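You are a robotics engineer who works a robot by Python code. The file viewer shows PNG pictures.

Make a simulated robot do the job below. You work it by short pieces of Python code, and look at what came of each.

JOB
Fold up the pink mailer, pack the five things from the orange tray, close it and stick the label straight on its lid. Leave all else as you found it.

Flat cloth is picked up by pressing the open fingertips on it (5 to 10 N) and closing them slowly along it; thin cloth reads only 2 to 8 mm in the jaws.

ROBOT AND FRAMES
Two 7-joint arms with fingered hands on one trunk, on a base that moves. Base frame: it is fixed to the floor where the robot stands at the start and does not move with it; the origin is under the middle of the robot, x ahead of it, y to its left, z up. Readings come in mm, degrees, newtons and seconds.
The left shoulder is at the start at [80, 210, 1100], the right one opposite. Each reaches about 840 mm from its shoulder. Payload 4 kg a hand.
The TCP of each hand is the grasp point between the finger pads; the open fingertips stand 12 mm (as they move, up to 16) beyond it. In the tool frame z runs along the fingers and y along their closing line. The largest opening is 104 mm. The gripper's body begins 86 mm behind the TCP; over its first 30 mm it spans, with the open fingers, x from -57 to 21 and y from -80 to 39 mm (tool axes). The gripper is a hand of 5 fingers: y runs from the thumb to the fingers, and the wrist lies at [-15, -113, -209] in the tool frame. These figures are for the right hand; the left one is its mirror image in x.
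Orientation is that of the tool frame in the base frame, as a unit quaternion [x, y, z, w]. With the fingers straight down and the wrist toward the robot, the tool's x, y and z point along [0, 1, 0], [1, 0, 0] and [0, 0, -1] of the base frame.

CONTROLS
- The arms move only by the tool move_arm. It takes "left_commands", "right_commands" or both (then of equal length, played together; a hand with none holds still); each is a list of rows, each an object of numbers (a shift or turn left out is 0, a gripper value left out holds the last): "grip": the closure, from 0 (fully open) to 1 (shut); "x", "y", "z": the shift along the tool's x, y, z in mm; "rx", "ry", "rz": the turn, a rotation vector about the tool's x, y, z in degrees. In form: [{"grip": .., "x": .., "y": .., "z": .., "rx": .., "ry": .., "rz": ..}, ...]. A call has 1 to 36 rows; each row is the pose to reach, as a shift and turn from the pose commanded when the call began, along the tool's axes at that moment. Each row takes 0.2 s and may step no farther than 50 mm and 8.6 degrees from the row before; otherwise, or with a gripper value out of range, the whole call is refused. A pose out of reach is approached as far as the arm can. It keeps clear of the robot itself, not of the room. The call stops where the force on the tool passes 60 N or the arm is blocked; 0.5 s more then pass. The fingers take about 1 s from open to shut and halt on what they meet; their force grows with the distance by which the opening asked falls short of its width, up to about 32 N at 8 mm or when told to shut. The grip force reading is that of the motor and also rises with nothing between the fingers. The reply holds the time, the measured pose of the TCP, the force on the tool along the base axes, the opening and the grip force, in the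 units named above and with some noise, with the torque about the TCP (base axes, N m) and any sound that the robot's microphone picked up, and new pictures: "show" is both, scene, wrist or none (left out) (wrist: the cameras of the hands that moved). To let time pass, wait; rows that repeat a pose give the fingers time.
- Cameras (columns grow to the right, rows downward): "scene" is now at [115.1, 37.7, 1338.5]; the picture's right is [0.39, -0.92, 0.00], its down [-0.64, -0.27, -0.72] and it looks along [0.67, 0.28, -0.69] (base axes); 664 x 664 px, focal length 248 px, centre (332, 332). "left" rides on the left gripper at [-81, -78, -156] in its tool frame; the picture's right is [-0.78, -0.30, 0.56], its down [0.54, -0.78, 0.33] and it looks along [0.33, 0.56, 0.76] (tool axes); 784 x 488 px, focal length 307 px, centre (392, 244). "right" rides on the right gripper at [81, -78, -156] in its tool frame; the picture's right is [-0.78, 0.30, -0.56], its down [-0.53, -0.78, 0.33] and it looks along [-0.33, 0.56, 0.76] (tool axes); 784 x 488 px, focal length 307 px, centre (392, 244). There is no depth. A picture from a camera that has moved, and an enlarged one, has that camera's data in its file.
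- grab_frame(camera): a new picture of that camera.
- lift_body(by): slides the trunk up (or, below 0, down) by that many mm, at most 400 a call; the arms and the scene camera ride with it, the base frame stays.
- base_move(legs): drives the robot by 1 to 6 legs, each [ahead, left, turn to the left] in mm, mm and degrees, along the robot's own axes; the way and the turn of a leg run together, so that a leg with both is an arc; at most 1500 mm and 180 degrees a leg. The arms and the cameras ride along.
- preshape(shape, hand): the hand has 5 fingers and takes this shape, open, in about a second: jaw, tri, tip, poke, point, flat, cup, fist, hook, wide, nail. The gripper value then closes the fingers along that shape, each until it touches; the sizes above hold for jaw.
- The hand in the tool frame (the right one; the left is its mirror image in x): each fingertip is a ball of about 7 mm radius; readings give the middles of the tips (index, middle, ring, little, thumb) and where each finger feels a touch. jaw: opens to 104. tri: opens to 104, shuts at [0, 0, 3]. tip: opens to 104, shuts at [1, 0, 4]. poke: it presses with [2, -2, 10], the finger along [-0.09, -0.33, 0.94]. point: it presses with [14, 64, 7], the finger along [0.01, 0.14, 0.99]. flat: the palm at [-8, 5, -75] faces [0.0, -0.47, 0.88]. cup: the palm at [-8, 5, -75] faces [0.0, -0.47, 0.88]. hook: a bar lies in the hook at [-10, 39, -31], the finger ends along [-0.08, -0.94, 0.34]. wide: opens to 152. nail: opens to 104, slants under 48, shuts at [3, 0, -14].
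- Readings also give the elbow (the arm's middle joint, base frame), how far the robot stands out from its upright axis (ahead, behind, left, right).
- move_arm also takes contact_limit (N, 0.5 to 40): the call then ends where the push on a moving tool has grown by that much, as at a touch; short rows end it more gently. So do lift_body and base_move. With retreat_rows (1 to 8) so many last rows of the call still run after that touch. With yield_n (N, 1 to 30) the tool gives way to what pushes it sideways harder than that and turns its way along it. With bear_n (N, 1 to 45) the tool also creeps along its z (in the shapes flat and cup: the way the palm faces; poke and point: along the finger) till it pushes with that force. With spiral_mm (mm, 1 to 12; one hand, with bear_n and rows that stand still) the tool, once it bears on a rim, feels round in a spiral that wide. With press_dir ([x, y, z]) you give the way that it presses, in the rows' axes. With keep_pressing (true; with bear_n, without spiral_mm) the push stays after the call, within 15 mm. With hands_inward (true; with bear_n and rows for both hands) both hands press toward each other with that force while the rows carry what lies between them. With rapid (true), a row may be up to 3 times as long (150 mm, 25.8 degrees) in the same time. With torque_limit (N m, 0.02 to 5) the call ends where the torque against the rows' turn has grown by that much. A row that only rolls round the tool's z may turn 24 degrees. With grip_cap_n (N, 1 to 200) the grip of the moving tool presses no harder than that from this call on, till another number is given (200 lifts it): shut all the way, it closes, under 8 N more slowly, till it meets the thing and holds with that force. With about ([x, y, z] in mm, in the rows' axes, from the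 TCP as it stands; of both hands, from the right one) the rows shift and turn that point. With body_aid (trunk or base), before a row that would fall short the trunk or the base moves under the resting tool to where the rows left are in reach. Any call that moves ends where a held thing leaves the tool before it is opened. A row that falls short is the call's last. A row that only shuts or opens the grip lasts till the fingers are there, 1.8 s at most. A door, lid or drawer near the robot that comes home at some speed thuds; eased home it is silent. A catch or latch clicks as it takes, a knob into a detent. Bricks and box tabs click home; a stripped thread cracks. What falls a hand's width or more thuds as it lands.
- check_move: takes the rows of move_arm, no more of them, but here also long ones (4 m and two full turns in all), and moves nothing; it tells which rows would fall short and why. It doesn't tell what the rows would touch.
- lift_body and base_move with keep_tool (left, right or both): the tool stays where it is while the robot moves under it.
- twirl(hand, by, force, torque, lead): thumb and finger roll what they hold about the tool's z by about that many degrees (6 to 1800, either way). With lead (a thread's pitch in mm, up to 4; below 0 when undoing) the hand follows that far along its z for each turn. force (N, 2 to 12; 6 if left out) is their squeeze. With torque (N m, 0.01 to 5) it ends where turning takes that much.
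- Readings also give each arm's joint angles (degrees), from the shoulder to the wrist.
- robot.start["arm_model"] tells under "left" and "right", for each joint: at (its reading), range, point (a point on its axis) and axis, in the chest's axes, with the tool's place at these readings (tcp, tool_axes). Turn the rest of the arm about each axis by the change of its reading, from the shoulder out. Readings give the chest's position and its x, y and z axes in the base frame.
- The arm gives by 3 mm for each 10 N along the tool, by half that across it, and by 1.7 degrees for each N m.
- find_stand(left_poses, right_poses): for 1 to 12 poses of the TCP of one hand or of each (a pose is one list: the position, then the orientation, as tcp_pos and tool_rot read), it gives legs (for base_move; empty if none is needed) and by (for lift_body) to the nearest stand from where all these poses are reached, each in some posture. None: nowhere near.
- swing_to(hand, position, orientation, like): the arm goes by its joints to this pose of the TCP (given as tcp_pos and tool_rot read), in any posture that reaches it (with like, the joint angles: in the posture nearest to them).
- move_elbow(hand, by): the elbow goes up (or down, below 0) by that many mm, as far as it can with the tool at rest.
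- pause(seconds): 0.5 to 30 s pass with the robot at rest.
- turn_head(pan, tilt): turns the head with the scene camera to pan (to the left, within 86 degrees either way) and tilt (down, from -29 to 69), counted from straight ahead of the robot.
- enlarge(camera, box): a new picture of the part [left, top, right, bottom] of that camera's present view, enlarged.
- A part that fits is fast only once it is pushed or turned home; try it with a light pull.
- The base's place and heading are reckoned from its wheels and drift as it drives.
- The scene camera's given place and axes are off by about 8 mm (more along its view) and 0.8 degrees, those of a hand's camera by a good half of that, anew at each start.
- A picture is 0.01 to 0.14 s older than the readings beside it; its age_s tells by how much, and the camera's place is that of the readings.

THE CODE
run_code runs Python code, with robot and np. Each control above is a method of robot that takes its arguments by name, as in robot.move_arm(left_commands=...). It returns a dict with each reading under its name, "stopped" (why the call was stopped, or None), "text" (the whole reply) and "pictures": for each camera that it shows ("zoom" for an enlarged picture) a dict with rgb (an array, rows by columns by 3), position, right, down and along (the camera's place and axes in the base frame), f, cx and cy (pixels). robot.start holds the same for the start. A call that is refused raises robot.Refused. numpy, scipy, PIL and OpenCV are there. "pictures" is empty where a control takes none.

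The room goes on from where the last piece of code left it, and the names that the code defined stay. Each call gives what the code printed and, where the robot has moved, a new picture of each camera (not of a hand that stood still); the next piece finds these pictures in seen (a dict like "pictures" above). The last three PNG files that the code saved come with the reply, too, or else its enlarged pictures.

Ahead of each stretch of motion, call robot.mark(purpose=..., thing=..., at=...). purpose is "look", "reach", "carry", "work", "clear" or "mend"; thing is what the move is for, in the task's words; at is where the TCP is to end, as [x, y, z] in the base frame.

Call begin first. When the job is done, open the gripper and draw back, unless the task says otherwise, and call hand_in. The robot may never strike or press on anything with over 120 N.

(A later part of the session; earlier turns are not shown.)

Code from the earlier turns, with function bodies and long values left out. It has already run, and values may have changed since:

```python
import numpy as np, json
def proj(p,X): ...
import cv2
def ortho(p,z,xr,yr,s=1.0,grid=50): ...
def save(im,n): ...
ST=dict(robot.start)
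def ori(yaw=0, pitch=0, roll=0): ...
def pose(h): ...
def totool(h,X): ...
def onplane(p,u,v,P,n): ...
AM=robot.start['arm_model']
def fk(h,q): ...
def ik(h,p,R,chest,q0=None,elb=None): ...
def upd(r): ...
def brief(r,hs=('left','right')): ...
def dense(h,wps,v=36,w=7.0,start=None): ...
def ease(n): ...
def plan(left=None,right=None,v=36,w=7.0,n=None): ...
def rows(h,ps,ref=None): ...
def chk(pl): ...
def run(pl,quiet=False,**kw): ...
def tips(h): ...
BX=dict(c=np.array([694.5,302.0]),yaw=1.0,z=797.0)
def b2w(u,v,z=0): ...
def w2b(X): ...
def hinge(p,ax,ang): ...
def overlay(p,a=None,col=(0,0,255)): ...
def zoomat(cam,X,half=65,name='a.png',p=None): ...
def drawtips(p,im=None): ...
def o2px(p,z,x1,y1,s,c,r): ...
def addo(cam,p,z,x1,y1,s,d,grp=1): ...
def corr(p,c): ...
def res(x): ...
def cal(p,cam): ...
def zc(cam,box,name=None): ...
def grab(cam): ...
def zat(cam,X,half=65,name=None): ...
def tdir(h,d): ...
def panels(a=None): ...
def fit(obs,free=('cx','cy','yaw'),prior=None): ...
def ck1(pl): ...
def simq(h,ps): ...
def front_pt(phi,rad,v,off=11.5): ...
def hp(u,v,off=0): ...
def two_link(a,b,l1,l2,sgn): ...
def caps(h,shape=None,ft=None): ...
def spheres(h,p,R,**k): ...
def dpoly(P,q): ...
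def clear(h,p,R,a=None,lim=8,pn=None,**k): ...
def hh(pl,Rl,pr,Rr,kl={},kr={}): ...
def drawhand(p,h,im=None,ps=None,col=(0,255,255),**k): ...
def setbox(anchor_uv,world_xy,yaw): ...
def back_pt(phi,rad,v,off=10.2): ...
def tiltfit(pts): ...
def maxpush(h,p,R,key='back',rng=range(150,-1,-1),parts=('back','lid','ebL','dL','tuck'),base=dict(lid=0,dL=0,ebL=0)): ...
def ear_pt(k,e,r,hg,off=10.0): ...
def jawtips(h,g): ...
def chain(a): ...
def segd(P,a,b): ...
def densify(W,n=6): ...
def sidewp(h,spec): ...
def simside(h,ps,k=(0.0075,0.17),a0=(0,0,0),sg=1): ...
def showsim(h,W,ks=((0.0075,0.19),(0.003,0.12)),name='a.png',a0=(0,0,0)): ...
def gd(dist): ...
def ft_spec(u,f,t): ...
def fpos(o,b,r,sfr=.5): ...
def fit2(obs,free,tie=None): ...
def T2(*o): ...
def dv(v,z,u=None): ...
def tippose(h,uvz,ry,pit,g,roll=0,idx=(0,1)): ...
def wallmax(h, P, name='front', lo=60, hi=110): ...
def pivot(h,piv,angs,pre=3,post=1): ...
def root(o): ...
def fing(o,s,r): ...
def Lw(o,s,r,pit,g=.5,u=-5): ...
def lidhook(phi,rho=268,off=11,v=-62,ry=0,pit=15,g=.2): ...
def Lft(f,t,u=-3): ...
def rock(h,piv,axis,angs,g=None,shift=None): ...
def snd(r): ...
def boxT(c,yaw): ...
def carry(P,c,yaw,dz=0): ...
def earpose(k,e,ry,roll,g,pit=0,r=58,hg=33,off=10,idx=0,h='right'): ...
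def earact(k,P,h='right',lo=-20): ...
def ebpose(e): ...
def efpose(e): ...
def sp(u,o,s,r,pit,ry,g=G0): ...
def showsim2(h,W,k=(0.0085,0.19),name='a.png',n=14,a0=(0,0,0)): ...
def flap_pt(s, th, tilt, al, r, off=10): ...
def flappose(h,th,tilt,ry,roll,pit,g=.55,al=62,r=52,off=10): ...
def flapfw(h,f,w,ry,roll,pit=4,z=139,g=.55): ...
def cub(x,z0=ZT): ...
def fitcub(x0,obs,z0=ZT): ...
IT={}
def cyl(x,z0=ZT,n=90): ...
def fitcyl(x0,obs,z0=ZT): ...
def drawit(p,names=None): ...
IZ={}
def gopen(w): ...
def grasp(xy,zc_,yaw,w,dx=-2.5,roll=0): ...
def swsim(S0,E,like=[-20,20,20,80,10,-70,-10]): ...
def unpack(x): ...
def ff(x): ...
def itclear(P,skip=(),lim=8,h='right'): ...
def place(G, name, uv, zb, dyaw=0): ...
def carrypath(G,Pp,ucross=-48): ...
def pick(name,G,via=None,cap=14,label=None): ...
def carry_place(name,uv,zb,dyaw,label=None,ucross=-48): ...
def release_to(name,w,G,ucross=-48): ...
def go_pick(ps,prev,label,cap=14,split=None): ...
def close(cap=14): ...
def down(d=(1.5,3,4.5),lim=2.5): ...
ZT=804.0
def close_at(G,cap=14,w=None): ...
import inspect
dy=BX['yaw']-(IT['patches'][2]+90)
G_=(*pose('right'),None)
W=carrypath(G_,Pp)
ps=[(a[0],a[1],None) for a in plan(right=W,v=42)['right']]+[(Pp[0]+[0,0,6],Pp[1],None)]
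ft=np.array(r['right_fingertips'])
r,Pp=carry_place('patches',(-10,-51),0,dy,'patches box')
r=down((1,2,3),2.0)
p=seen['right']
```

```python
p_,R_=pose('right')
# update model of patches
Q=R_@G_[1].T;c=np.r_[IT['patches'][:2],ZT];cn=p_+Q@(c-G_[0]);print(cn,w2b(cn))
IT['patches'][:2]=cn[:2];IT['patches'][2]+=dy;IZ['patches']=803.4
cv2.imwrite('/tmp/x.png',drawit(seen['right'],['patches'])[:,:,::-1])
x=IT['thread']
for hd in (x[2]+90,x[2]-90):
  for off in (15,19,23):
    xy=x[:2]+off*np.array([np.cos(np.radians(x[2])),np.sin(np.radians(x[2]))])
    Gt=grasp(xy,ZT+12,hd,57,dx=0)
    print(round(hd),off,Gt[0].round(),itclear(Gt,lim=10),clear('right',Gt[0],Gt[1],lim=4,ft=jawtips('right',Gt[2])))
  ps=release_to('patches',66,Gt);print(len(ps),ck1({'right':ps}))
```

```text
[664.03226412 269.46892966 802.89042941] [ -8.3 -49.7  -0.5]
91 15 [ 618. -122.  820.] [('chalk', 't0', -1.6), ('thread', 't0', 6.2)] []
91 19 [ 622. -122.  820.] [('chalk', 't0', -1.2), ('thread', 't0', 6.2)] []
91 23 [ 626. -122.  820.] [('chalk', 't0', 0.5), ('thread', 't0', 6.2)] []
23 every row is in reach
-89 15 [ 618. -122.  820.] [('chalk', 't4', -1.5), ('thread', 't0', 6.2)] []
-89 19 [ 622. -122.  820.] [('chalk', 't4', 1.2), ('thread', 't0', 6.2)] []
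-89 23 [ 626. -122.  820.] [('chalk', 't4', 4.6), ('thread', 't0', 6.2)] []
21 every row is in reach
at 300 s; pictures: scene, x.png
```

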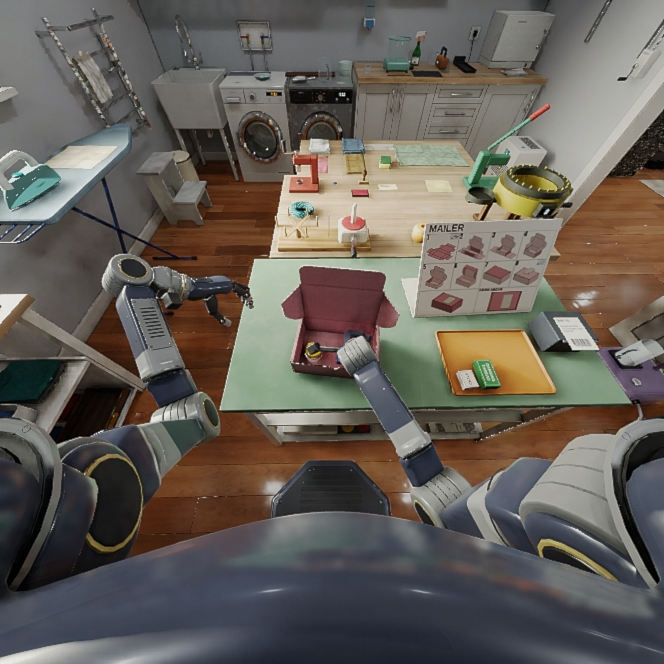

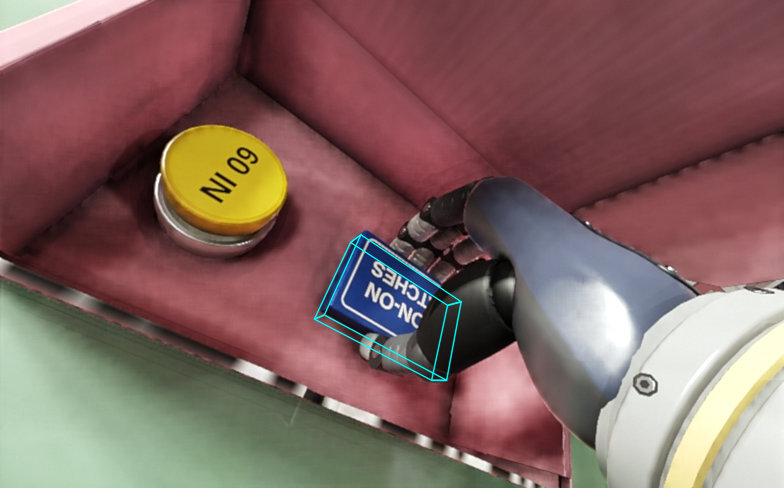

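```python
x=IT['thread'];ex=np.array([np.cos(np.radians(x[2])),np.sin(np.radians(x[2]))])
Gt=grasp(x[:2]+21*ex+[0,-0.5],ZT+12,x[2]-90,57,dx=0);print(Gt[0],itclear(Gt,lim=10))
ps=release_to('patches',66,(Gt[0]+[0,0,22],Gt[1],Gt[2]))
print(ck1({'right':ps}));print(simq('right',ps))
for i,a in enumerate(ps): print(i,a[0].round(),w2b(a[0]).round(),round(a[2],2),clear('right',a[0],a[1],lim=5,ft=jawtips('right',a[2])),itclear(a,skip=('patches',),lim=5))
print(np.array(AM['right']['range']))
```

```text
[ 624.17223887 -122.13347335  820.3       ] [('chalk', 't4', 3.1), ('thread', 't4', 6.0)]
every row is in reach
[[-35.   8.   6.  90. -24. -67.  39.]
 [-35.   8.   6.  92. -23. -70.  38.]
 [-35.  10.   6.  96. -23. -75.  36.]
 [-35.  12.   6. 102. -22. -83.  32.]
 [-34.   8.   7. 109. -21. -84.  30.]
 [-32.   2.   9. 115. -19. -84.  28.]
 [-29.  -2.  12. 118. -19. -84.  29.]
 [-27.  -2.  14. 119. -20. -85.  31.]
 [-25.  -2.  16. 119. -21. -86.  33.]
 [-23.  -1.  18. 118. -23. -88.  35.]
 [-21.   1.  19. 117. -25. -89.  38.]
 [-20.   4.  21. 115. -28. -91.  40.]
 [-18.   6.  22. 113. -30. -93.  42.]
 [-16.   9.  24. 111. -33. -94.  44.]
 [-14.  12.  26. 108. -36. -94.  46.]
 [-11.  16.  28. 104. -38. -94.  47.]
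 [ -6.  19.  31.  97. -40. -90.  48.]
 [ -3.  22.  33.  90. -43. -87.  53.]
 [ -4.  20.  33.  87. -42. -83.  57.]
 [ -4.  19.  33.  85. -42. -82.  58.]
 [ -4.  19.  33.  85. -42. -81.  59.]]
0 [665. 280. 816.] [ -8. -40.  12.] 0.36 [('base', 't4', -1), ('base', 't0', -1), ('base', 't1', 0), ('table', 't4', 3), ('table', 't0', 4), ('table', 't1', 4)] []
1 [665. 280. 830.] [ -8. -40.  26.] 0.36 [] []
2 [665. 280. 859.] [ -8. -40.  56.] 0.36 [] []
3 [661. 274. 902.] [-12. -46.  99.] 0.36 [] []
4 [640. 251. 910.] [-30. -71. 107.] 0.36 [] []
5 [620. 213. 911.] [ -46. -111.  108.] 0.38 [] []
6 [612. 173. 911.] [ -49. -152.  108.] 0.42 [] []
7 [610. 140. 911.] [ -46. -185.  108.] 0.45 [] []
8 [611. 112. 912.] [ -43. -212.  109.] 0.45 [] []
9 [611.  88. 914.] [ -39. -236.  110.] 0.45 [] []
10 [613.  66. 916.] [ -35. -257.  112.] 0.45 [] []
11 [614.  45. 918.] [ -31. -278.  114.] 0.45 [] []
12 [616.  24. 920.] [ -27. -299.  116.] 0.45 [] []
13 [617.   1. 921.] [ -23. -322.  118.] 0.45 [] []
14 [619. -24. 922.] [ -18. -346.  119.] 0.45 [] []
15 [621. -54. 921.] [ -13. -376.  118.] 0.45 [] []
16 [623. -98. 907.] [  -6. -419.  104.] 0.45 [] []
17 [ 624. -122.  885.] [  -1. -443.   82.] 0.45 [] []
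18 [ 624. -122.  859.] [  -1. -443.   55.] 0.45 [] []
19 [ 624. -122.  846.] [  -1. -443.   43.] 0.45 [] []
20 [ 624. -122.  842.] [  -1. -443.   39.] 0.45 [] []
[[-107.  107.]
 [ -66.  124.]
 [-147.  147.]
 [   2.  147.]
 [-164.  164.]
 [-115.  115.]
 [-172.  172.]]
at 300 s; pictures: scene
```

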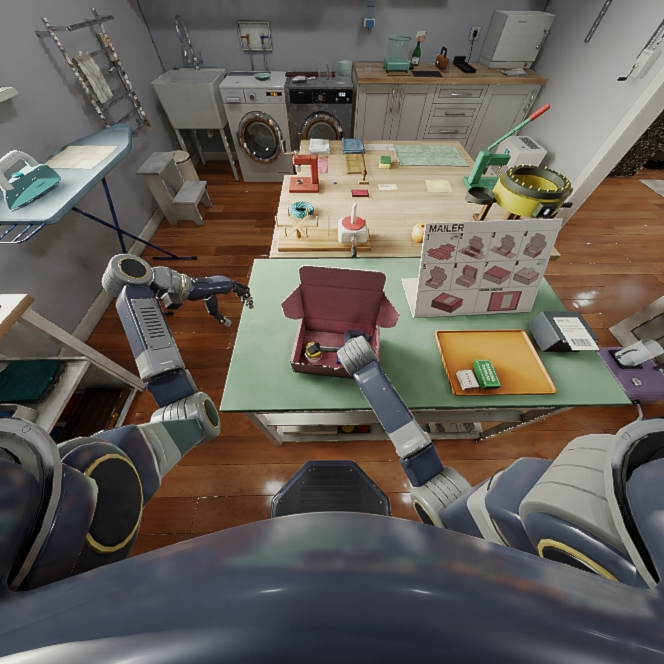

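```python
r=go_pick(ps,'patches','darning thread box')
```

```text
bad []
21 every row is in reach
['time: 305.2']
at [620.9, -121.6, 843.7] [ 624.2 -122.1  842.3] F [0.0, 0.7, -0.3] None None [-2.0, 17.5, 30.4, 86.3, -40.9, -81.8, 59.3]
at 305 s; pictures: scene, right
```

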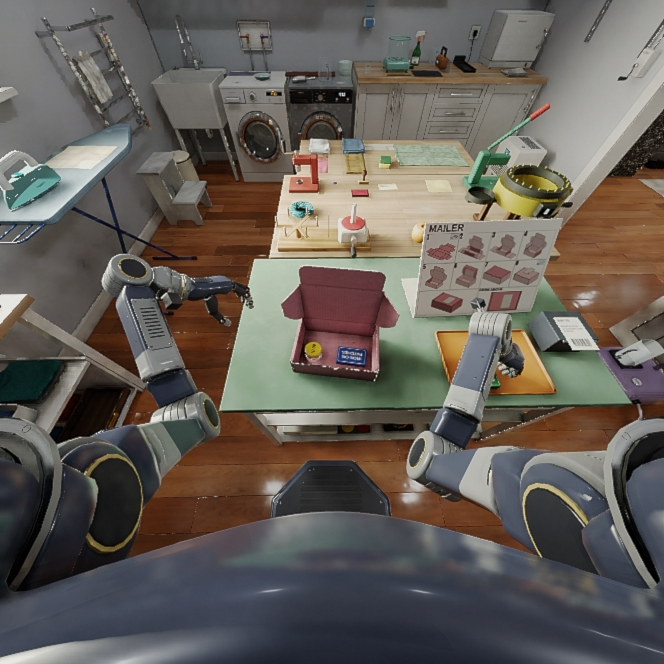

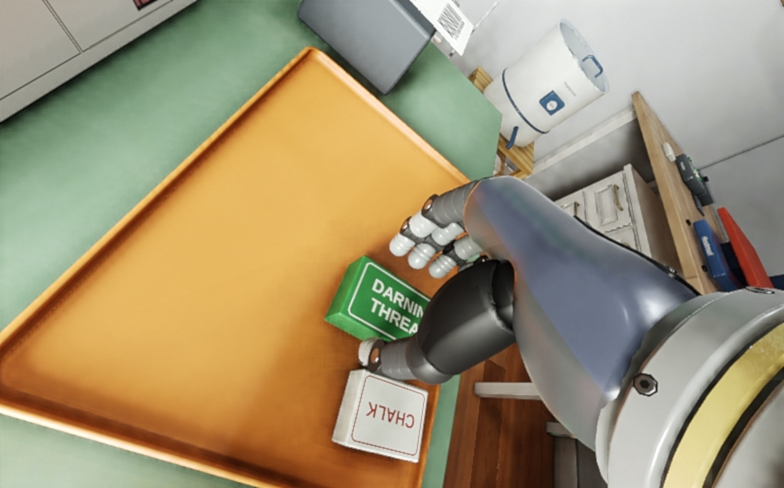

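```python
p=grab('right')
im=drawit(p,['thread','chalk']);cv2.imwrite('/tmp/x.png',cv2.resize(im[100:450,200:700,::-1],None,fx=2,fy=2,interpolation=cv2.INTER_CUBIC))
print(ST['right_tcp_pos'],ST['right_fingertips'],ST['right_finger_gap'])
```

```text
[620.9, -121.6, 843.7] [[5.7, 35.9, 4.2], [-11.2, 35.6, 4.1], [-28.2, 36.3, 1.2], [-42.2, 38.8, -11.7], [0.5, -35.8, 3.8]] 58.0
at 305 s; pictures: x.png
```

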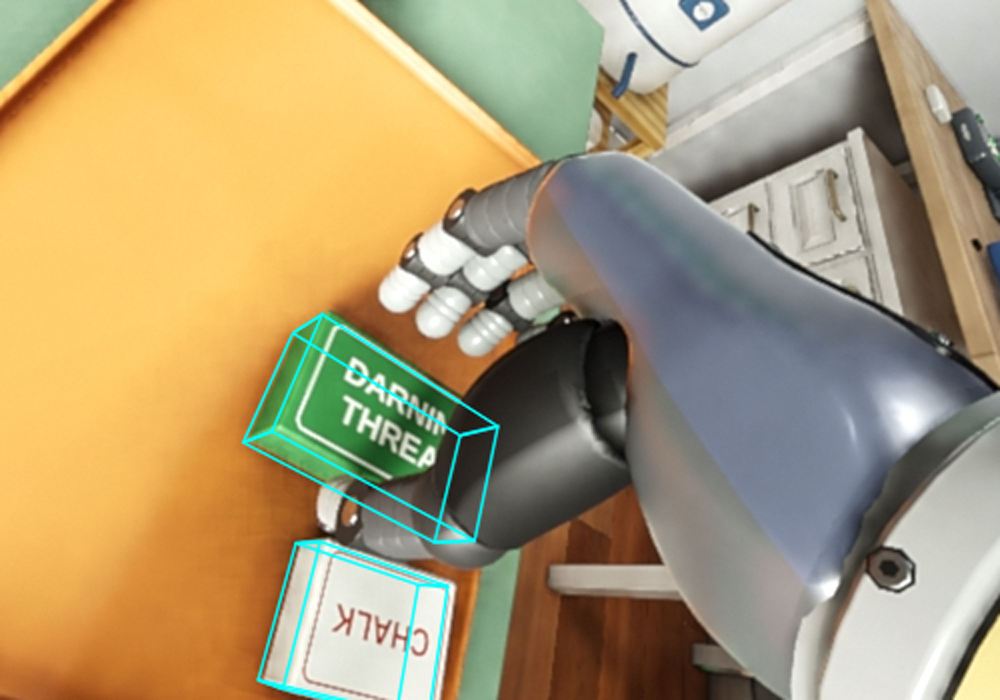

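```python
robot.mark(purpose='reach',thing='darning thread box',at=Gt[0].round().tolist())
p_,R_=pose('right');tg=Gt[0]+[-1,0,0.5]
ps=[(np.r_[tg[:2],p_[2]-8],R_,None),(tg+[0,0,5],R_,None),(tg,R_,None),(tg,R_,1.0)]
r=run({'right':ps},grip_cap_n=14);snd(r);print(r['right_fingertips'])
dy=BX['yaw']-(IT['thread'][2]-90);print(dy)
G_=(*pose('right'),None);Pp=place(G_,'thread',(-8,-50),14.3,dy)
W=carrypath(G_,Pp);ps=[(a[0],a[1],None) for a in plan(right=W,v=42)['right']]+[(Pp[0]+[0,0,6],Pp[1],None)]
print(len(ps),ck1({'right':ps}))
ft=np.array(r['right_fingertips'])
for i,a in enumerate(ps+[Pp]):
    # corners of the held thing
    Q=a[1]@G_[1].T;C=np.array([w2b(a[0]+Q@(q-G_[0])) for q in cub(IT['thread'],ZT)])
    print(i,w2b(a[0]).round(),clear('right',a[0],a[1],lim=6,ft=ft),C.min(0).round(),C.max(0).round())
```

```text
t 307.6 stopped: None
right [624.6, -122.9, 819.5] [1.0, 0.009, 0.001, 0.003] F [-0.9, -0.1, 0.7] gap 38.8 gf 14.1 q [-1.8, 16.9, 30.4, 82.2, -41.0, -78.2, 62.0]
  >> right_touch: [[5.9, 22.3, 3.5], [-11.5, 20.7, 4.3], [-26.9, 19.8, -0.1], [-42.5, 19.0, -8.9], [1.3, -22.6, 3.2]]
['time: 307.6']
[[6.4, 26.9, 3.7], [-10.6, 25.9, 3.1], [-26.4, 24.9, -0.1], [-42.8, 23.3, -11.7], [0.7, -28.4, 3.0]]
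82.06930751643513
20 every row is in reach
0 [  -1. -444.   32.] [] [ -67. -473.   17.] [  23. -418.   40.]
1 [  -1. -444.   58.] [] [ -67. -474.   43.] [  23. -418.   65.]
2 [  -3. -429.   78.] [] [ -71. -466.   62.] [  22. -401.   85.]
3 [  -8. -399.   92.] [] [ -76. -442.   77.] [  19. -370.  100.]
4 [ -14. -365.  101.] [] [ -82. -414.   86.] [  14. -335.  109.]
5 [ -19. -338.  104.] [] [ -85. -392.   88.] [  10. -307.  111.]
6 [ -23. -315.  105.] [] [ -86. -373.   90.] [   6. -284.  112.]
7 [ -28. -293.  106.] [] [ -87. -354.   90.] [   2. -262.  113.]
8 [ -32. -271.  107.] [] [ -88. -336.   91.] [  -3. -241.  114.]
9 [ -36. -249.  107.] [] [ -87. -315.   92.] [  -8. -220.  114.]
10 [ -40. -225.  108.] [] [ -85. -292.   92.] [ -13. -197.  115.]
11 [ -44. -199.  108.] [] [ -83. -266.   92.] [ -19. -173.  115.]
12 [ -48. -170.  108.] [] [ -80. -236.   92.] [ -24. -146.  115.]
13 [ -47. -131.  108.] [] [ -74. -196.   92.] [ -25. -108.  115.]
14 [-39. -90. 108.] [] [ -63. -154.   92.] [-18. -69. 115.]
15 [-19. -49. 105.] [] [ -43. -113.   90.] [  2. -28. 112.]
16 [ -7. -29.  86.] [] [-31. -93.  71.] [14. -8. 94.]
17 [ -7. -29.  56.] [] [-30. -92.  40.] [14. -8. 63.]
18 [ -7. -29.  42.] [] [-30. -92.  26.] [14. -8. 49.]
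19 [ -7. -29.  36.] [] [-30. -92.  20.] [14. -8. 43.]
20 [ -7. -29.  30.] [] [-30. -92.  14.] [14. -8. 37.]
at 308 s; pictures: scene, right
```

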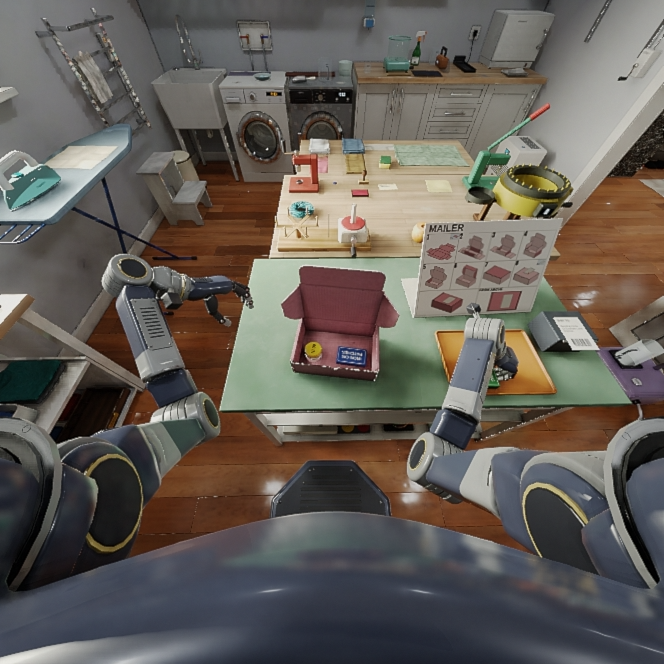

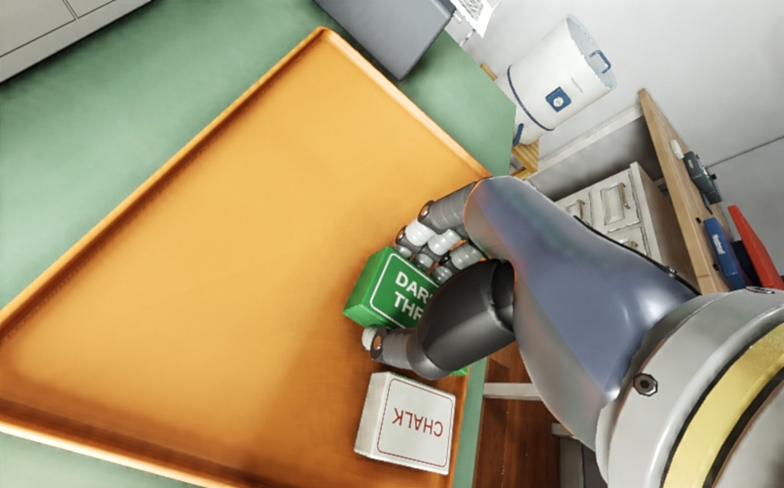

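```python
r,Pp=carry_place('thread',(-7,-50),14.3,dy+3,'darning thread box')
print(r['right_tcp_pos'],r['right_force'],r['stopped'])
```

```text
above [667.8, 289.8, 841.6] F [-0.3, 0.5, -0.6] gap 36.6 None
['time: 312.1']
t 313.4 stopped: stopped in row 3 (right hand): the force on the tool changed by as much as was asked; the commanded pose now lies on the row's line, as far along as the tool got
right [669.1, 291.3, 835.3] [0.733, 0.68, 0.002, 0.002] F [0.7, -0.2, 1.7] gap 36.7 gf 14.0 q [-32.4, 9.2, 2.4, 91.8, -21.8, -70.0, 36.1]
  >> right_touch: [[5.0, 21.6, 3.7], [-11.1, 21.2, 3.7], [-27.2, 19.9, 1.3], [-42.3, 19.3, -9.2], [0.7, -22.7, 3.6]]
  >> stopped in row 3 (right hand): the force on the tool changed by as much as was asked; the commanded pose now lies on the row's line, as far along as the tool got
['time: 313.4', "stopped in row 3 (right hand): the force on the tool changed by as much as was asked; the commanded pose now lies on the row's line, as far along as the tool got"]
target [668.  290.2 833.2]
[669.1, 291.3, 835.3] [0.7, -0.2, 1.7] stopped in row 3 (right hand): the force on the tool changed by as much as was asked; the commanded pose now lies on the row's line, as far along as the tool got
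at 313 s; pictures: scene, right
```

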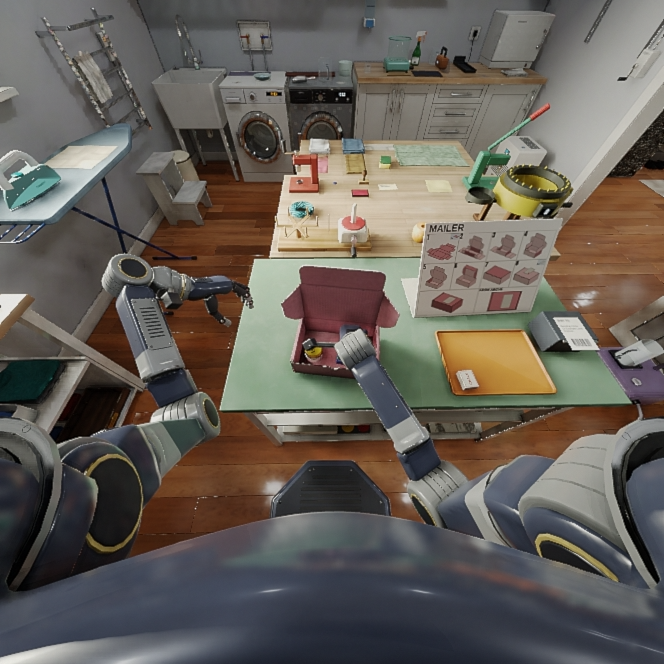

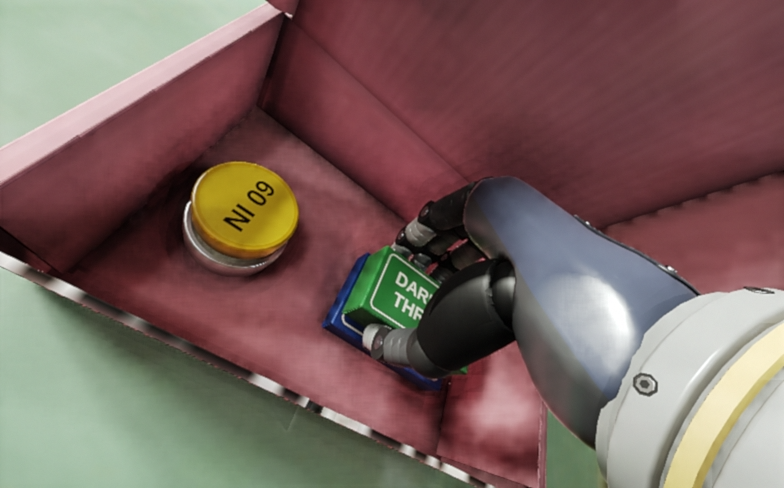

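```python
p_,R_=pose('right')
Q=R_@G_[1].T;c=np.r_[IT['thread'][:2],ZT];cn=p_+Q@(c-G_[0]);print(cn,w2b(cn))
IT['thread'][:2]=cn[:2];IT['thread'][2]+=dy+3-3.3;IZ['thread']=803.4+14.3
x=IT['chalk']
for dx in (-2.5,-6,-9):
    Gc=grasp(x[:2]+[-1,0],ZT+10,x[2]-90,52,dx=dx);print(dx,Gc[0].round(1),itclear(Gc,lim=10))
Gc=grasp(x[:2]+[-1,0],ZT+10,x[2]-90,52,dx=-5)
dyc=BX['yaw']-(x[2]-90)
for uv,zb in [((18,20),0),((22,22),0),((26,22),0),((-7,-48),37)]:
    Pp=place(Gc,'chalk',uv,zb,dyc)
    Pq=(Pp[0],Pp[1],gopen(48))
    print(uv,[c for c in clear('right',Pp[0],Pp[1],lim=12,ft=jawtips('right',gopen(48))) if c[0] not in('table','base')],itclear(Pq,skip=('chalk',),lim=12))
for k in IT: 
    if k!='chalk': print(k,w2b(np.r_[IT[k][:2],0])[:2])
cv2.imwrite('/tmp/x.png',drawit(seen['right'],['patches','thread','buttons'])[:,:,::-1])
```

```text
[666.2440276  270.02244517 819.83758932] [ -6.2 -48.8  16.4]
-2.5 [587.6 -61.8 818.3] [('chalk', 't0', 6.3), ('rim', 't3', 6.4), ('rim', 't4', 3.9)]
-6 [591.1 -61.4 818.3] [('chalk', 't0', 6.3), ('rim', 't3', 7.5), ('rim', 't4', 3.6)]
-9 [594.1 -61.1 818.3] [('chalk', 't0', 6.3), ('rim', 't3', 8.9), ('rim', 't4', 3.3)]
(18, 20) [('back', 'f2', 4), ('back', 'f1', 4), ('back', 't2', 6), ('lid', 'f1', 10), ('lid', 'f2', 11)] [('tape', 'th2', 10.8), ('buttons', 't4', 9.3)]
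(22, 22) [('back', 'f2', 0), ('back', 'f1', 0), ('back', 't2', 2), ('lid', 'f1', 6), ('lid', 'f2', 8), ('lid', 'f0', 12)] [('tape', 'th2', 8.3), ('buttons', 't4', 7.6)]
(26, 22) [('back', 'f2', -4), ('back', 'f1', -4), ('back', 't2', -2), ('lid', 'f1', 3), ('lid', 'f2', 4), ('lid', 'f0', 8)] [('tape', 'th2', 8.0), ('buttons', 't4', 8.2)]
(-7, -48) [] [('thread', 't0', 5.3)]
thread [ -6.2 -48.8]
patches [ -8.3 -49.7]
tape [-13.6  69.2]
buttons [-17.2  67.3]
at 313 s; pictures: x.png
```

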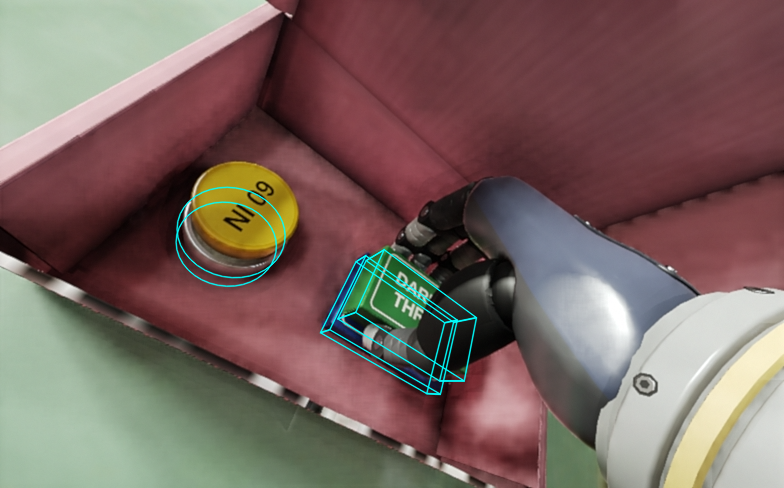

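```python
Gc=grasp(x[:2]+[-1,-1],ZT+10,x[2]-90,51,dx=-4);print(Gc[0],itclear(Gc,lim=10))
ps=release_to('thread',56,(Gc[0]+[0,0,17],Gc[1],Gc[2]))
r=go_pick(ps,'thread','chalk box')
p=grab('right')
im=drawit(p,['chalk']);cv2.imwrite('/tmp/x.png',cv2.resize(im[100:450,200:700,::-1],None,fx=2,fy=2,interpolation=cv2.INTER_CUBIC))
```

```text
[589.10843344 -62.6734299  818.3       ] [('chalk', 't4', 5.4), ('rim', 't3', 6.7), ('rim', 't4', 5.0)]
bad []
20 every row is in reach
['time: 318.6']
at [590.2, -63.4, 832.1] [589.1 -62.7 835.3] F [0.8, 0.0, 0.1] None None [-6.6, 4.7, 23.1, 96.7, -35.4, -85.2, 64.9]
at 319 s; pictures: scene, right, x.png
```

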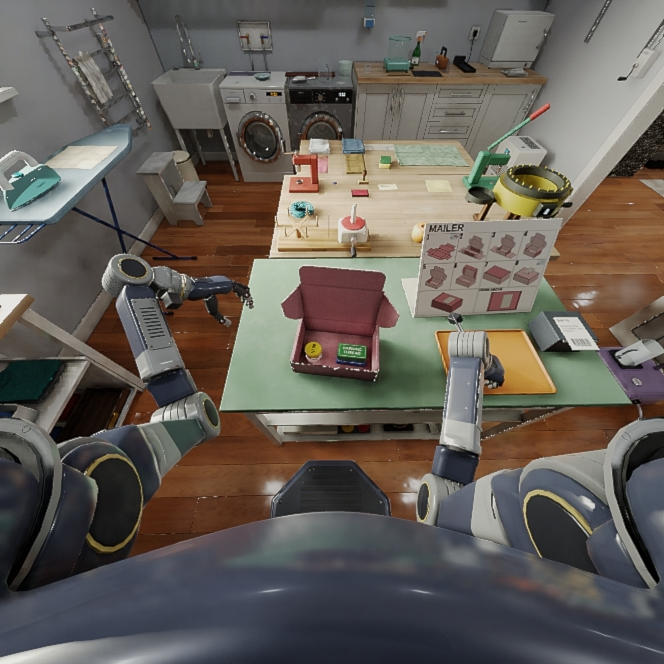

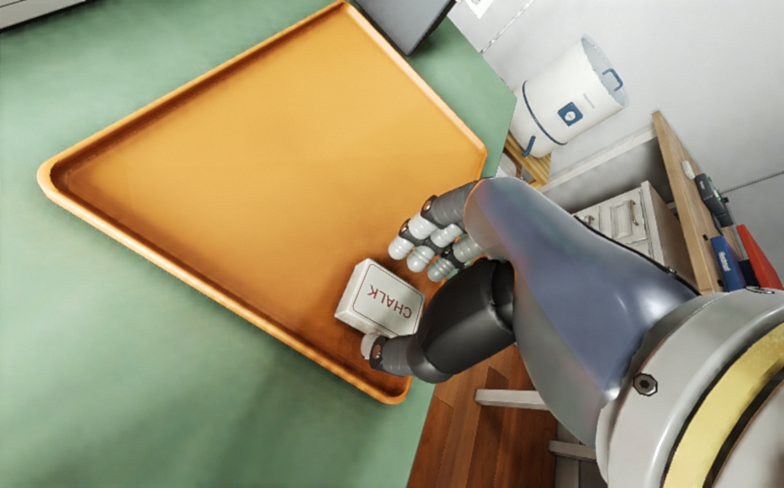

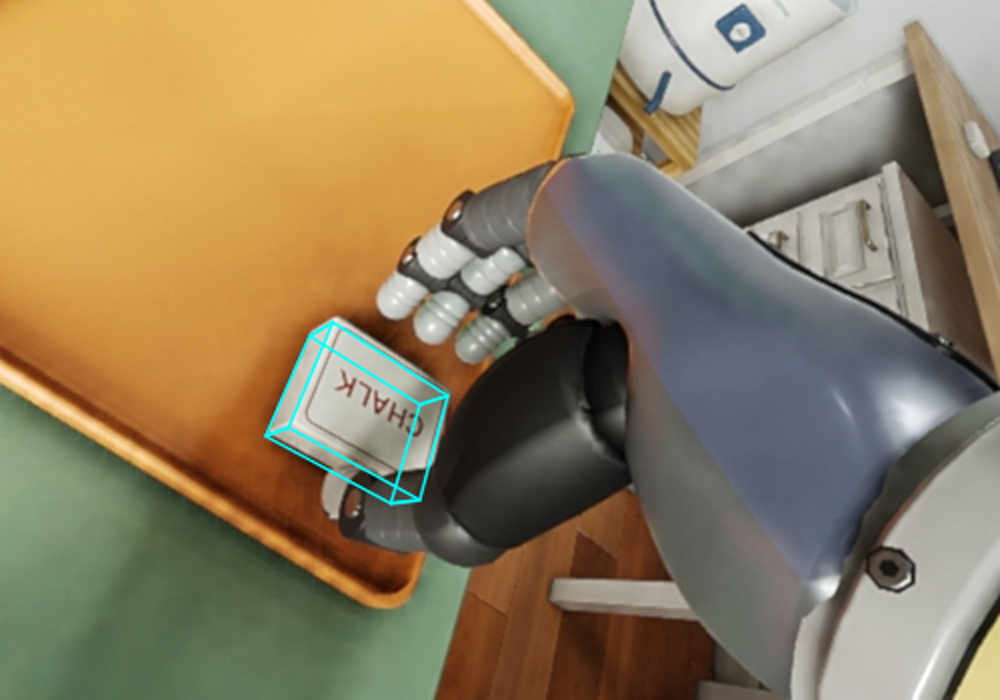

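```python
robot.mark(purpose='reach',thing='chalk box',at=Gc[0].round().tolist())
p_,R_=pose('right');tg=Gc[0]+[0,-0.5,0.3]
ps=[(tg+[0,0,5],R_,None),(tg,R_,None),(tg,R_,1.0)]
r=run({'right':ps},grip_cap_n=12);snd(r);print(r['right_fingertips'])
G_=(*pose('right'),None);Pp=place(G_,'chalk',(-5,-48),37.3,dyc)
W=carrypath(G_,Pp);ps=[(a[0],a[1],None) for a in plan(right=W,v=42)['right']]+[(Pp[0]+[0,0,6],Pp[1],None)]
print(len(ps),ck1({'right':ps}))
ft=np.array(r['right_fingertips'])
for i,a in enumerate(ps+[Pp]):
    Q=a[1]@G_[1].T;C=np.array([w2b(a[0]+Q@(q-G_[0])) for q in cub(IT['chalk'],ZT)])
    print(i,w2b(a[0]).round(),clear('right',a[0],a[1],lim=6,ft=ft),C.min(0).round(),C.max(0).round())
```

```text
t 320.6 stopped: None
right [588.1, -62.9, 819.0] [0.998, 0.058, 0.002, -0.001] F [-0.6, -0.4, 0.1] gap 35.7 gf 12.3 q [-6.7, 3.7, 23.0, 95.1, -35.2, -83.3, 66.6]
  >> right_touch: [[6.0, 19.9, 4.2], [-11.6, 19.1, 2.7], [-26.8, 17.6, 0.4], -, [-0.1, -21.3, 3.6]]
['time: 320.6']
[[6.3, 23.6, 3.8], [-10.7, 24.7, 3.5], [-28.3, 23.9, -0.1], [-43.1, 20.9, -12.2], [-0.2, -25.4, 3.0]]
18 every row is in reach
0 [ -44. -389.   32.] [] [ -76. -413.   17.] [ -17. -363.   34.]
1 [ -44. -388.   59.] [] [ -76. -413.   44.] [ -16. -363.   60.]
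2 [ -44. -374.   79.] [] [ -78. -401.   64.] [ -15. -346.   81.]
3 [ -45. -346.   95.] [] [ -79. -375.   80.] [ -15. -316.   96.]
4 [ -45. -317.  103.] [] [ -80. -348.   88.] [ -15. -286.  104.]
5 [ -46. -295.  104.] [] [ -80. -328.   89.] [ -16. -264.  106.]
6 [ -46. -276.  106.] [] [ -80. -309.   90.] [ -17. -245.  107.]
7 [ -47. -258.  106.] [] [ -80. -291.   92.] [ -18. -226.  108.]
8 [ -48. -239.  107.] [] [ -78. -272.   92.] [ -20. -208.  109.]
9 [ -48. -218.  108.] [] [ -77. -250.   93.] [ -22. -188.  109.]
10 [ -48. -194.  108.] [] [ -74. -226.   93.] [ -25. -166.  110.]
11 [ -48. -166.  108.] [] [ -72. -196.   93.] [ -27. -140.  110.]
12 [ -46. -124.  108.] [] [ -67. -152.   93.] [-26. -99. 110.]
13 [-35. -85. 107.] [] [ -55. -113.   92.] [-17. -61. 108.]
14 [ -8. -52. 102.] [] [-29. -80.  87.] [ 10. -28. 104.]
15 [ -4. -46.  87.] [] [-24. -74.  72.] [ 14. -22.  89.]
16 [ -4. -46.  64.] [] [-24. -74.  49.] [ 14. -22.  66.]
17 [ -4. -46.  58.] [] [-24. -74.  43.] [ 14. -22.  60.]
18 [ -4. -46.  52.] [] [-24. -74.  37.] [ 14. -22.  54.]
at 321 s; pictures: scene, right
```

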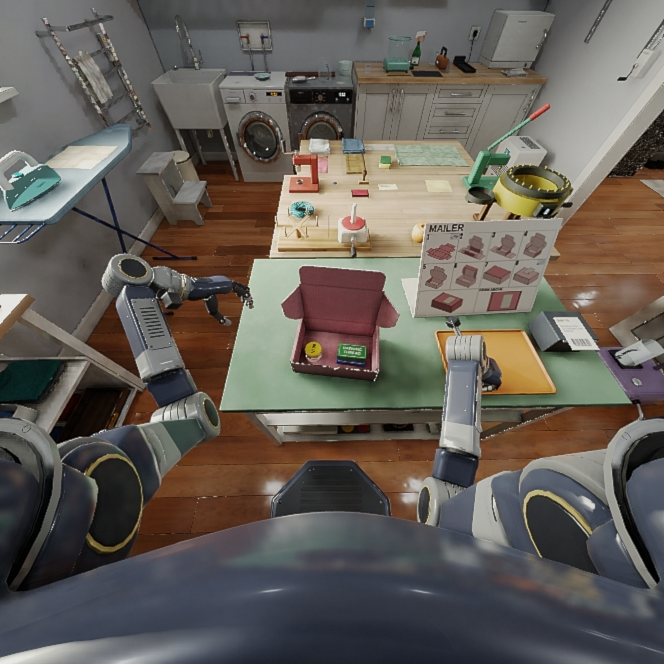

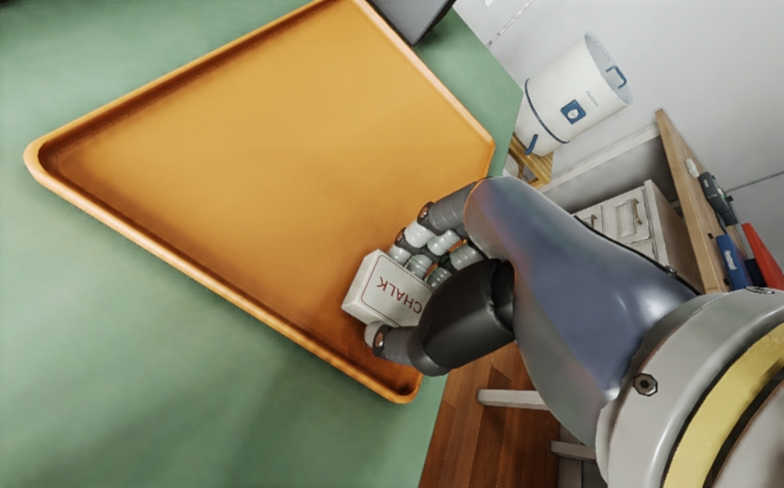

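```python
r,Pp=carry_place('chalk',(-5,-48),38,dyc+2,'chalk box')
print(r['right_tcp_pos'],r['right_force'],r['stopped'])
```

```text
above [667.2, 273.9, 861.9] F [0.0, -0.7, -0.3] gap 34.1 None
['time: 324.9']
t 326.2 stopped: stopped in row 3 (right hand): the force on the tool changed by as much as was asked; the commanded pose now lies on the row's line, as far along as the tool got
right [670.3, 272.3, 858.3] [0.735, 0.678, 0.001, -0.003] F [0.4, 0.2, -0.3] gap 34.6 gf 12.0 q [-26.9, 9.2, 0.0, 96.6, -18.9, -73.9, 31.9]
  >> right_touch: [[7.7, 18.6, 4.0], [-10.6, 19.1, 3.7], [-28.0, 19.7, 0.3], -, [-1.2, -21.2, 3.7]]
  >> stopped in row 3 (right hand): the force on the tool changed by as much as was asked; the commanded pose now lies on the row's line, as far along as the tool got
['time: 326.2', "stopped in row 3 (right hand): the force on the tool changed by as much as was asked; the commanded pose now lies on the row's line, as far along as the tool got"]
target [668.6 272.5 856.4]
[670.3, 272.3, 858.3] [0.4, 0.2, -0.3] stopped in row 3 (right hand): the force on the tool changed by as much as was asked; the commanded pose now lies on the row's line, as far along as the tool got
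at 326 s; pictures: scene, right
```

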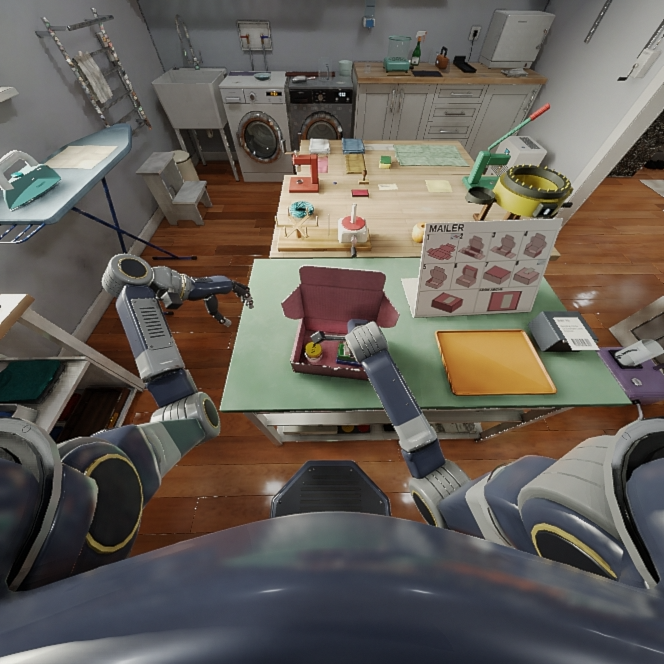

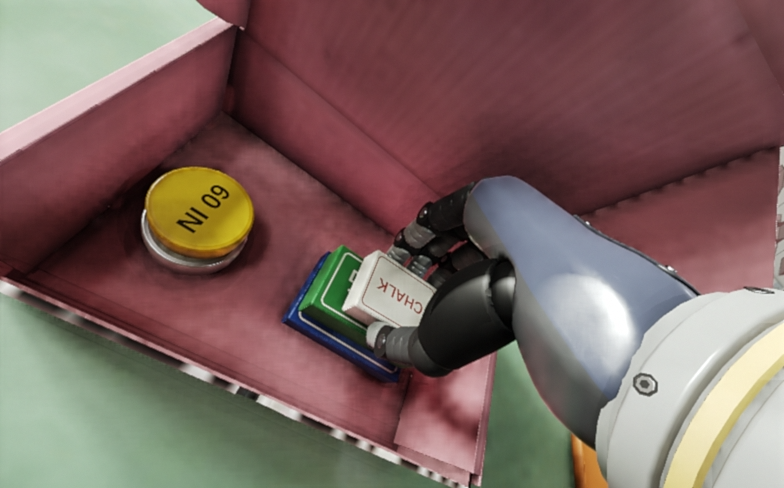

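```python
p_,R_=pose('right')
Q=R_@G_[1].T;c=np.r_[IT['chalk'][:2],ZT];cn=p_+Q@(c-G_[0]);print(cn,w2b(cn))
IT['chalk'][:2]=cn[:2];IT['chalk'][2]+=dyc+2;IZ['chalk']=cn[2]
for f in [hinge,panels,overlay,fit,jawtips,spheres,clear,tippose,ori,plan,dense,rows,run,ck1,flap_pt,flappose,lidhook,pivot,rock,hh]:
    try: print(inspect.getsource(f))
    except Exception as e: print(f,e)
```

```text
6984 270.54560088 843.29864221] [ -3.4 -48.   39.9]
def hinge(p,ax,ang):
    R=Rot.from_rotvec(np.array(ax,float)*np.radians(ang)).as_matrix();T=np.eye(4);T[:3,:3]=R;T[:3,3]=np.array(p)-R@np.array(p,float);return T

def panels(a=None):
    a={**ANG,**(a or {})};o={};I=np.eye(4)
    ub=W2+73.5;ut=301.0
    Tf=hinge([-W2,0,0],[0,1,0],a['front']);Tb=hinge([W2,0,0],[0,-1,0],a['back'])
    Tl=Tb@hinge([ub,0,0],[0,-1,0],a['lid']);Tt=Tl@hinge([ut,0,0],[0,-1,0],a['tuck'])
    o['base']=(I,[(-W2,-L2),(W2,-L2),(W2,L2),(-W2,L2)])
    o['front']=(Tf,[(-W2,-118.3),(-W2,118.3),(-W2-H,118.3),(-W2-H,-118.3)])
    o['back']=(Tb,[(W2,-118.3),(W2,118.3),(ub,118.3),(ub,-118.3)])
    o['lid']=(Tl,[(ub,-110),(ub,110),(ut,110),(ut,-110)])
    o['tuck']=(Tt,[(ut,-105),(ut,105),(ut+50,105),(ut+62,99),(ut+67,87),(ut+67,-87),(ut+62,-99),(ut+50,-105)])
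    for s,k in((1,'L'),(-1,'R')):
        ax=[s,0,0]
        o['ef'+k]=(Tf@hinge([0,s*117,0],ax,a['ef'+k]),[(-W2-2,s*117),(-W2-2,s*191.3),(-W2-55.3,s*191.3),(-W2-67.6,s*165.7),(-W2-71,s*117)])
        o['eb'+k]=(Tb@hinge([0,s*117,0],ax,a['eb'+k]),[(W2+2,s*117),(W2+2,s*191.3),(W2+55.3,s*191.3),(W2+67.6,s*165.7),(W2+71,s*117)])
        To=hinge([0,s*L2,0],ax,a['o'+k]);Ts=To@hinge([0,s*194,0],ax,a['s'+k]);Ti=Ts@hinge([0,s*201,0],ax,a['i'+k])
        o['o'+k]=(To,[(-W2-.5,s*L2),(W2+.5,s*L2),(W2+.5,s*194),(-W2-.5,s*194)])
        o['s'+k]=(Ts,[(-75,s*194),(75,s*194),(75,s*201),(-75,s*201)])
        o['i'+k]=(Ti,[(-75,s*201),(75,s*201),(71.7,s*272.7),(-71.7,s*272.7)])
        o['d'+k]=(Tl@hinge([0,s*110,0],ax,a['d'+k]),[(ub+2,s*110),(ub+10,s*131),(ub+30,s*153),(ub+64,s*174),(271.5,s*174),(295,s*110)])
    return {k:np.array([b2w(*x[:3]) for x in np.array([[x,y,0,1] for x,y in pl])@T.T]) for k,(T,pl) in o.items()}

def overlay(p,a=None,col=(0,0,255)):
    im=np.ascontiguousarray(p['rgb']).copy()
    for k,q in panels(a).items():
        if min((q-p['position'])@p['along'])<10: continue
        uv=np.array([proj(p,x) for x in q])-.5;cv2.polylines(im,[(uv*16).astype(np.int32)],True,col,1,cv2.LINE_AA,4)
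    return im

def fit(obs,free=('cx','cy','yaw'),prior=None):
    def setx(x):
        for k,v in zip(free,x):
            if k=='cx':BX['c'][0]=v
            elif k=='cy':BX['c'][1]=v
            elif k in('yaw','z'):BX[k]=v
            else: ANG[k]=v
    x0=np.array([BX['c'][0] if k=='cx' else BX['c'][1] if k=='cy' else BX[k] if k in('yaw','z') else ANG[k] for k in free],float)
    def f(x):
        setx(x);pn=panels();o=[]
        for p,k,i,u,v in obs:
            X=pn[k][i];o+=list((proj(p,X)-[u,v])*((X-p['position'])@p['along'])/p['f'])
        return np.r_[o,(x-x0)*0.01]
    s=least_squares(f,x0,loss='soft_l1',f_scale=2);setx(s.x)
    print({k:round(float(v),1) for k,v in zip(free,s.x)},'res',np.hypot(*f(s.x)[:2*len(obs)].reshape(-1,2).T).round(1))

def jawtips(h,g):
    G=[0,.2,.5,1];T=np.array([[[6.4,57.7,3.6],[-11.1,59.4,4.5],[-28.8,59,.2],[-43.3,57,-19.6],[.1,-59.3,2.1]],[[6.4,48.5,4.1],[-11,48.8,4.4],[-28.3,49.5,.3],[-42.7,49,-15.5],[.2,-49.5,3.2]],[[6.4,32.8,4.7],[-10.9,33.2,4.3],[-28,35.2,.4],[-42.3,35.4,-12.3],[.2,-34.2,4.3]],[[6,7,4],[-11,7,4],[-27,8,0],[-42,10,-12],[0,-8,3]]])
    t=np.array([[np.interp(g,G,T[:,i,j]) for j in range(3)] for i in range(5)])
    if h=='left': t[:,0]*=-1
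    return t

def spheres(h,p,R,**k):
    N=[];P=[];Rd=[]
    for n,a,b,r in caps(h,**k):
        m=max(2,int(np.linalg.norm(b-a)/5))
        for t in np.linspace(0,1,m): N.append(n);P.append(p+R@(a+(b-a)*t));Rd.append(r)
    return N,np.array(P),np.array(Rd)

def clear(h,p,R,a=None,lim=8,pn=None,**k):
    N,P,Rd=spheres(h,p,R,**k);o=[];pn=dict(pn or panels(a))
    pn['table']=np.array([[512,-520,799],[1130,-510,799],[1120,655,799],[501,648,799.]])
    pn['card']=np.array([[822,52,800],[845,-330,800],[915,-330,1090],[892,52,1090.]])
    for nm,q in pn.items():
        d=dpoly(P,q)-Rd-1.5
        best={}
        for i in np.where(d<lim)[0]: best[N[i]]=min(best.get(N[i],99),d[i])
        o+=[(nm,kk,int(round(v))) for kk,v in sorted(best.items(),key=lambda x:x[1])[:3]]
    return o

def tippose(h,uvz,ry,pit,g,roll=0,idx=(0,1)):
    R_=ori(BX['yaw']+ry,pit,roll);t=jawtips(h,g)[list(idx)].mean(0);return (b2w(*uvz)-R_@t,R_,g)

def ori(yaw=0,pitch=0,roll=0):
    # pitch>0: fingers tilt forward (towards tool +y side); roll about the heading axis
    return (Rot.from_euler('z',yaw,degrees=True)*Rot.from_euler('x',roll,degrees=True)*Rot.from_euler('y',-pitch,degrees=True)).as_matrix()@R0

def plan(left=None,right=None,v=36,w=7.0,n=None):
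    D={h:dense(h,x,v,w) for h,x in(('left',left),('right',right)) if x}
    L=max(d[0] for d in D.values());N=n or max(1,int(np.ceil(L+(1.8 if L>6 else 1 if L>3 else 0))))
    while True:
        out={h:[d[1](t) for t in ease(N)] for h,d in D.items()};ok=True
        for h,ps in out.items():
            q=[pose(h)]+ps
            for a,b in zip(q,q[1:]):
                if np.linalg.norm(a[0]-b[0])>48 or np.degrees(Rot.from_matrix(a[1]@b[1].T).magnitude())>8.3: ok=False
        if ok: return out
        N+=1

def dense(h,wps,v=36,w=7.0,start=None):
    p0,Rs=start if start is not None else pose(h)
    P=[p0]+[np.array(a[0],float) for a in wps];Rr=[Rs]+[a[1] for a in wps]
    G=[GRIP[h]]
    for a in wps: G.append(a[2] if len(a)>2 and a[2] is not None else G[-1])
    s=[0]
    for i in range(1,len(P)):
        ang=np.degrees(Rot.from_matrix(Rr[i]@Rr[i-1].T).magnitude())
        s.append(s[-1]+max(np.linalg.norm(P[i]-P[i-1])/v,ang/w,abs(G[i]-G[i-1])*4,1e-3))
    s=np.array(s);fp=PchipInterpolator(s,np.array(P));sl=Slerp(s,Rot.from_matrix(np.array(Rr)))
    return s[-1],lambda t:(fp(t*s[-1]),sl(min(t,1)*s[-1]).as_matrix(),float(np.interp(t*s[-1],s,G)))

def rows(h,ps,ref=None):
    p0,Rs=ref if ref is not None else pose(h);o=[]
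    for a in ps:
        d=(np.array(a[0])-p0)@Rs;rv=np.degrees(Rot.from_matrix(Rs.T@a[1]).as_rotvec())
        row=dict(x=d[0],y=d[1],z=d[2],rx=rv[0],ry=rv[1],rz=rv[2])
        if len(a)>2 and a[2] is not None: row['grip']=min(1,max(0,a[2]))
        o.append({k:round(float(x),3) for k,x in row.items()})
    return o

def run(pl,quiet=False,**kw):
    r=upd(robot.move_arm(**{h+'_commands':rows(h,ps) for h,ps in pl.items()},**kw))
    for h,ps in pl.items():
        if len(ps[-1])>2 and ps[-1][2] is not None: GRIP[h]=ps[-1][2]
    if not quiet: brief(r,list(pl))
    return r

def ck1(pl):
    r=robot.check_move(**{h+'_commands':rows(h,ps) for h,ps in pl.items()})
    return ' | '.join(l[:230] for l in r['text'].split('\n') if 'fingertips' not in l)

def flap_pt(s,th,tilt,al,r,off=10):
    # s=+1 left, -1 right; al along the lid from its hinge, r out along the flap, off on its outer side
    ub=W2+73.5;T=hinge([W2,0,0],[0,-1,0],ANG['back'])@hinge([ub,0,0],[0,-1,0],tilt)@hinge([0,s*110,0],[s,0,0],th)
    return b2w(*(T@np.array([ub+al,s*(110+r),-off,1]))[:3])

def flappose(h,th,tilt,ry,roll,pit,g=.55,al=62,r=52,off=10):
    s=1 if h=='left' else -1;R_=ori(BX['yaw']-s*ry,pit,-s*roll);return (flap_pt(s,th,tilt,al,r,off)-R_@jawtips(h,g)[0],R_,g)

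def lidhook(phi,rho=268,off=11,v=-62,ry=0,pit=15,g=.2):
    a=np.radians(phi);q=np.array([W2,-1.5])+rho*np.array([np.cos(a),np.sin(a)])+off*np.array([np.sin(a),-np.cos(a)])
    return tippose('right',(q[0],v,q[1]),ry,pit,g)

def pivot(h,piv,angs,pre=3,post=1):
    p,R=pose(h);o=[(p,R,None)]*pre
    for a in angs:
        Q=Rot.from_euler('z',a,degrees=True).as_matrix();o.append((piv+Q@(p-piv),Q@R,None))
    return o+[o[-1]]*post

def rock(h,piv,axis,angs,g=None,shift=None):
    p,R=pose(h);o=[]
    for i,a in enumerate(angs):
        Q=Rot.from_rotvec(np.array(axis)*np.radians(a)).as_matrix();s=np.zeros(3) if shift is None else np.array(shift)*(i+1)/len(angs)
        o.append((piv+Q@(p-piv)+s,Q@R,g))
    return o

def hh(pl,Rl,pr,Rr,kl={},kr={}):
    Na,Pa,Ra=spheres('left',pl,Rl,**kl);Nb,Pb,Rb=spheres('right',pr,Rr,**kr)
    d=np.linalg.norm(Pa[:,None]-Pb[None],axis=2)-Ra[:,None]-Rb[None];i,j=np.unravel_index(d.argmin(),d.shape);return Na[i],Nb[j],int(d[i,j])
at 326 s; pictures: none, as the robot has not moved
```

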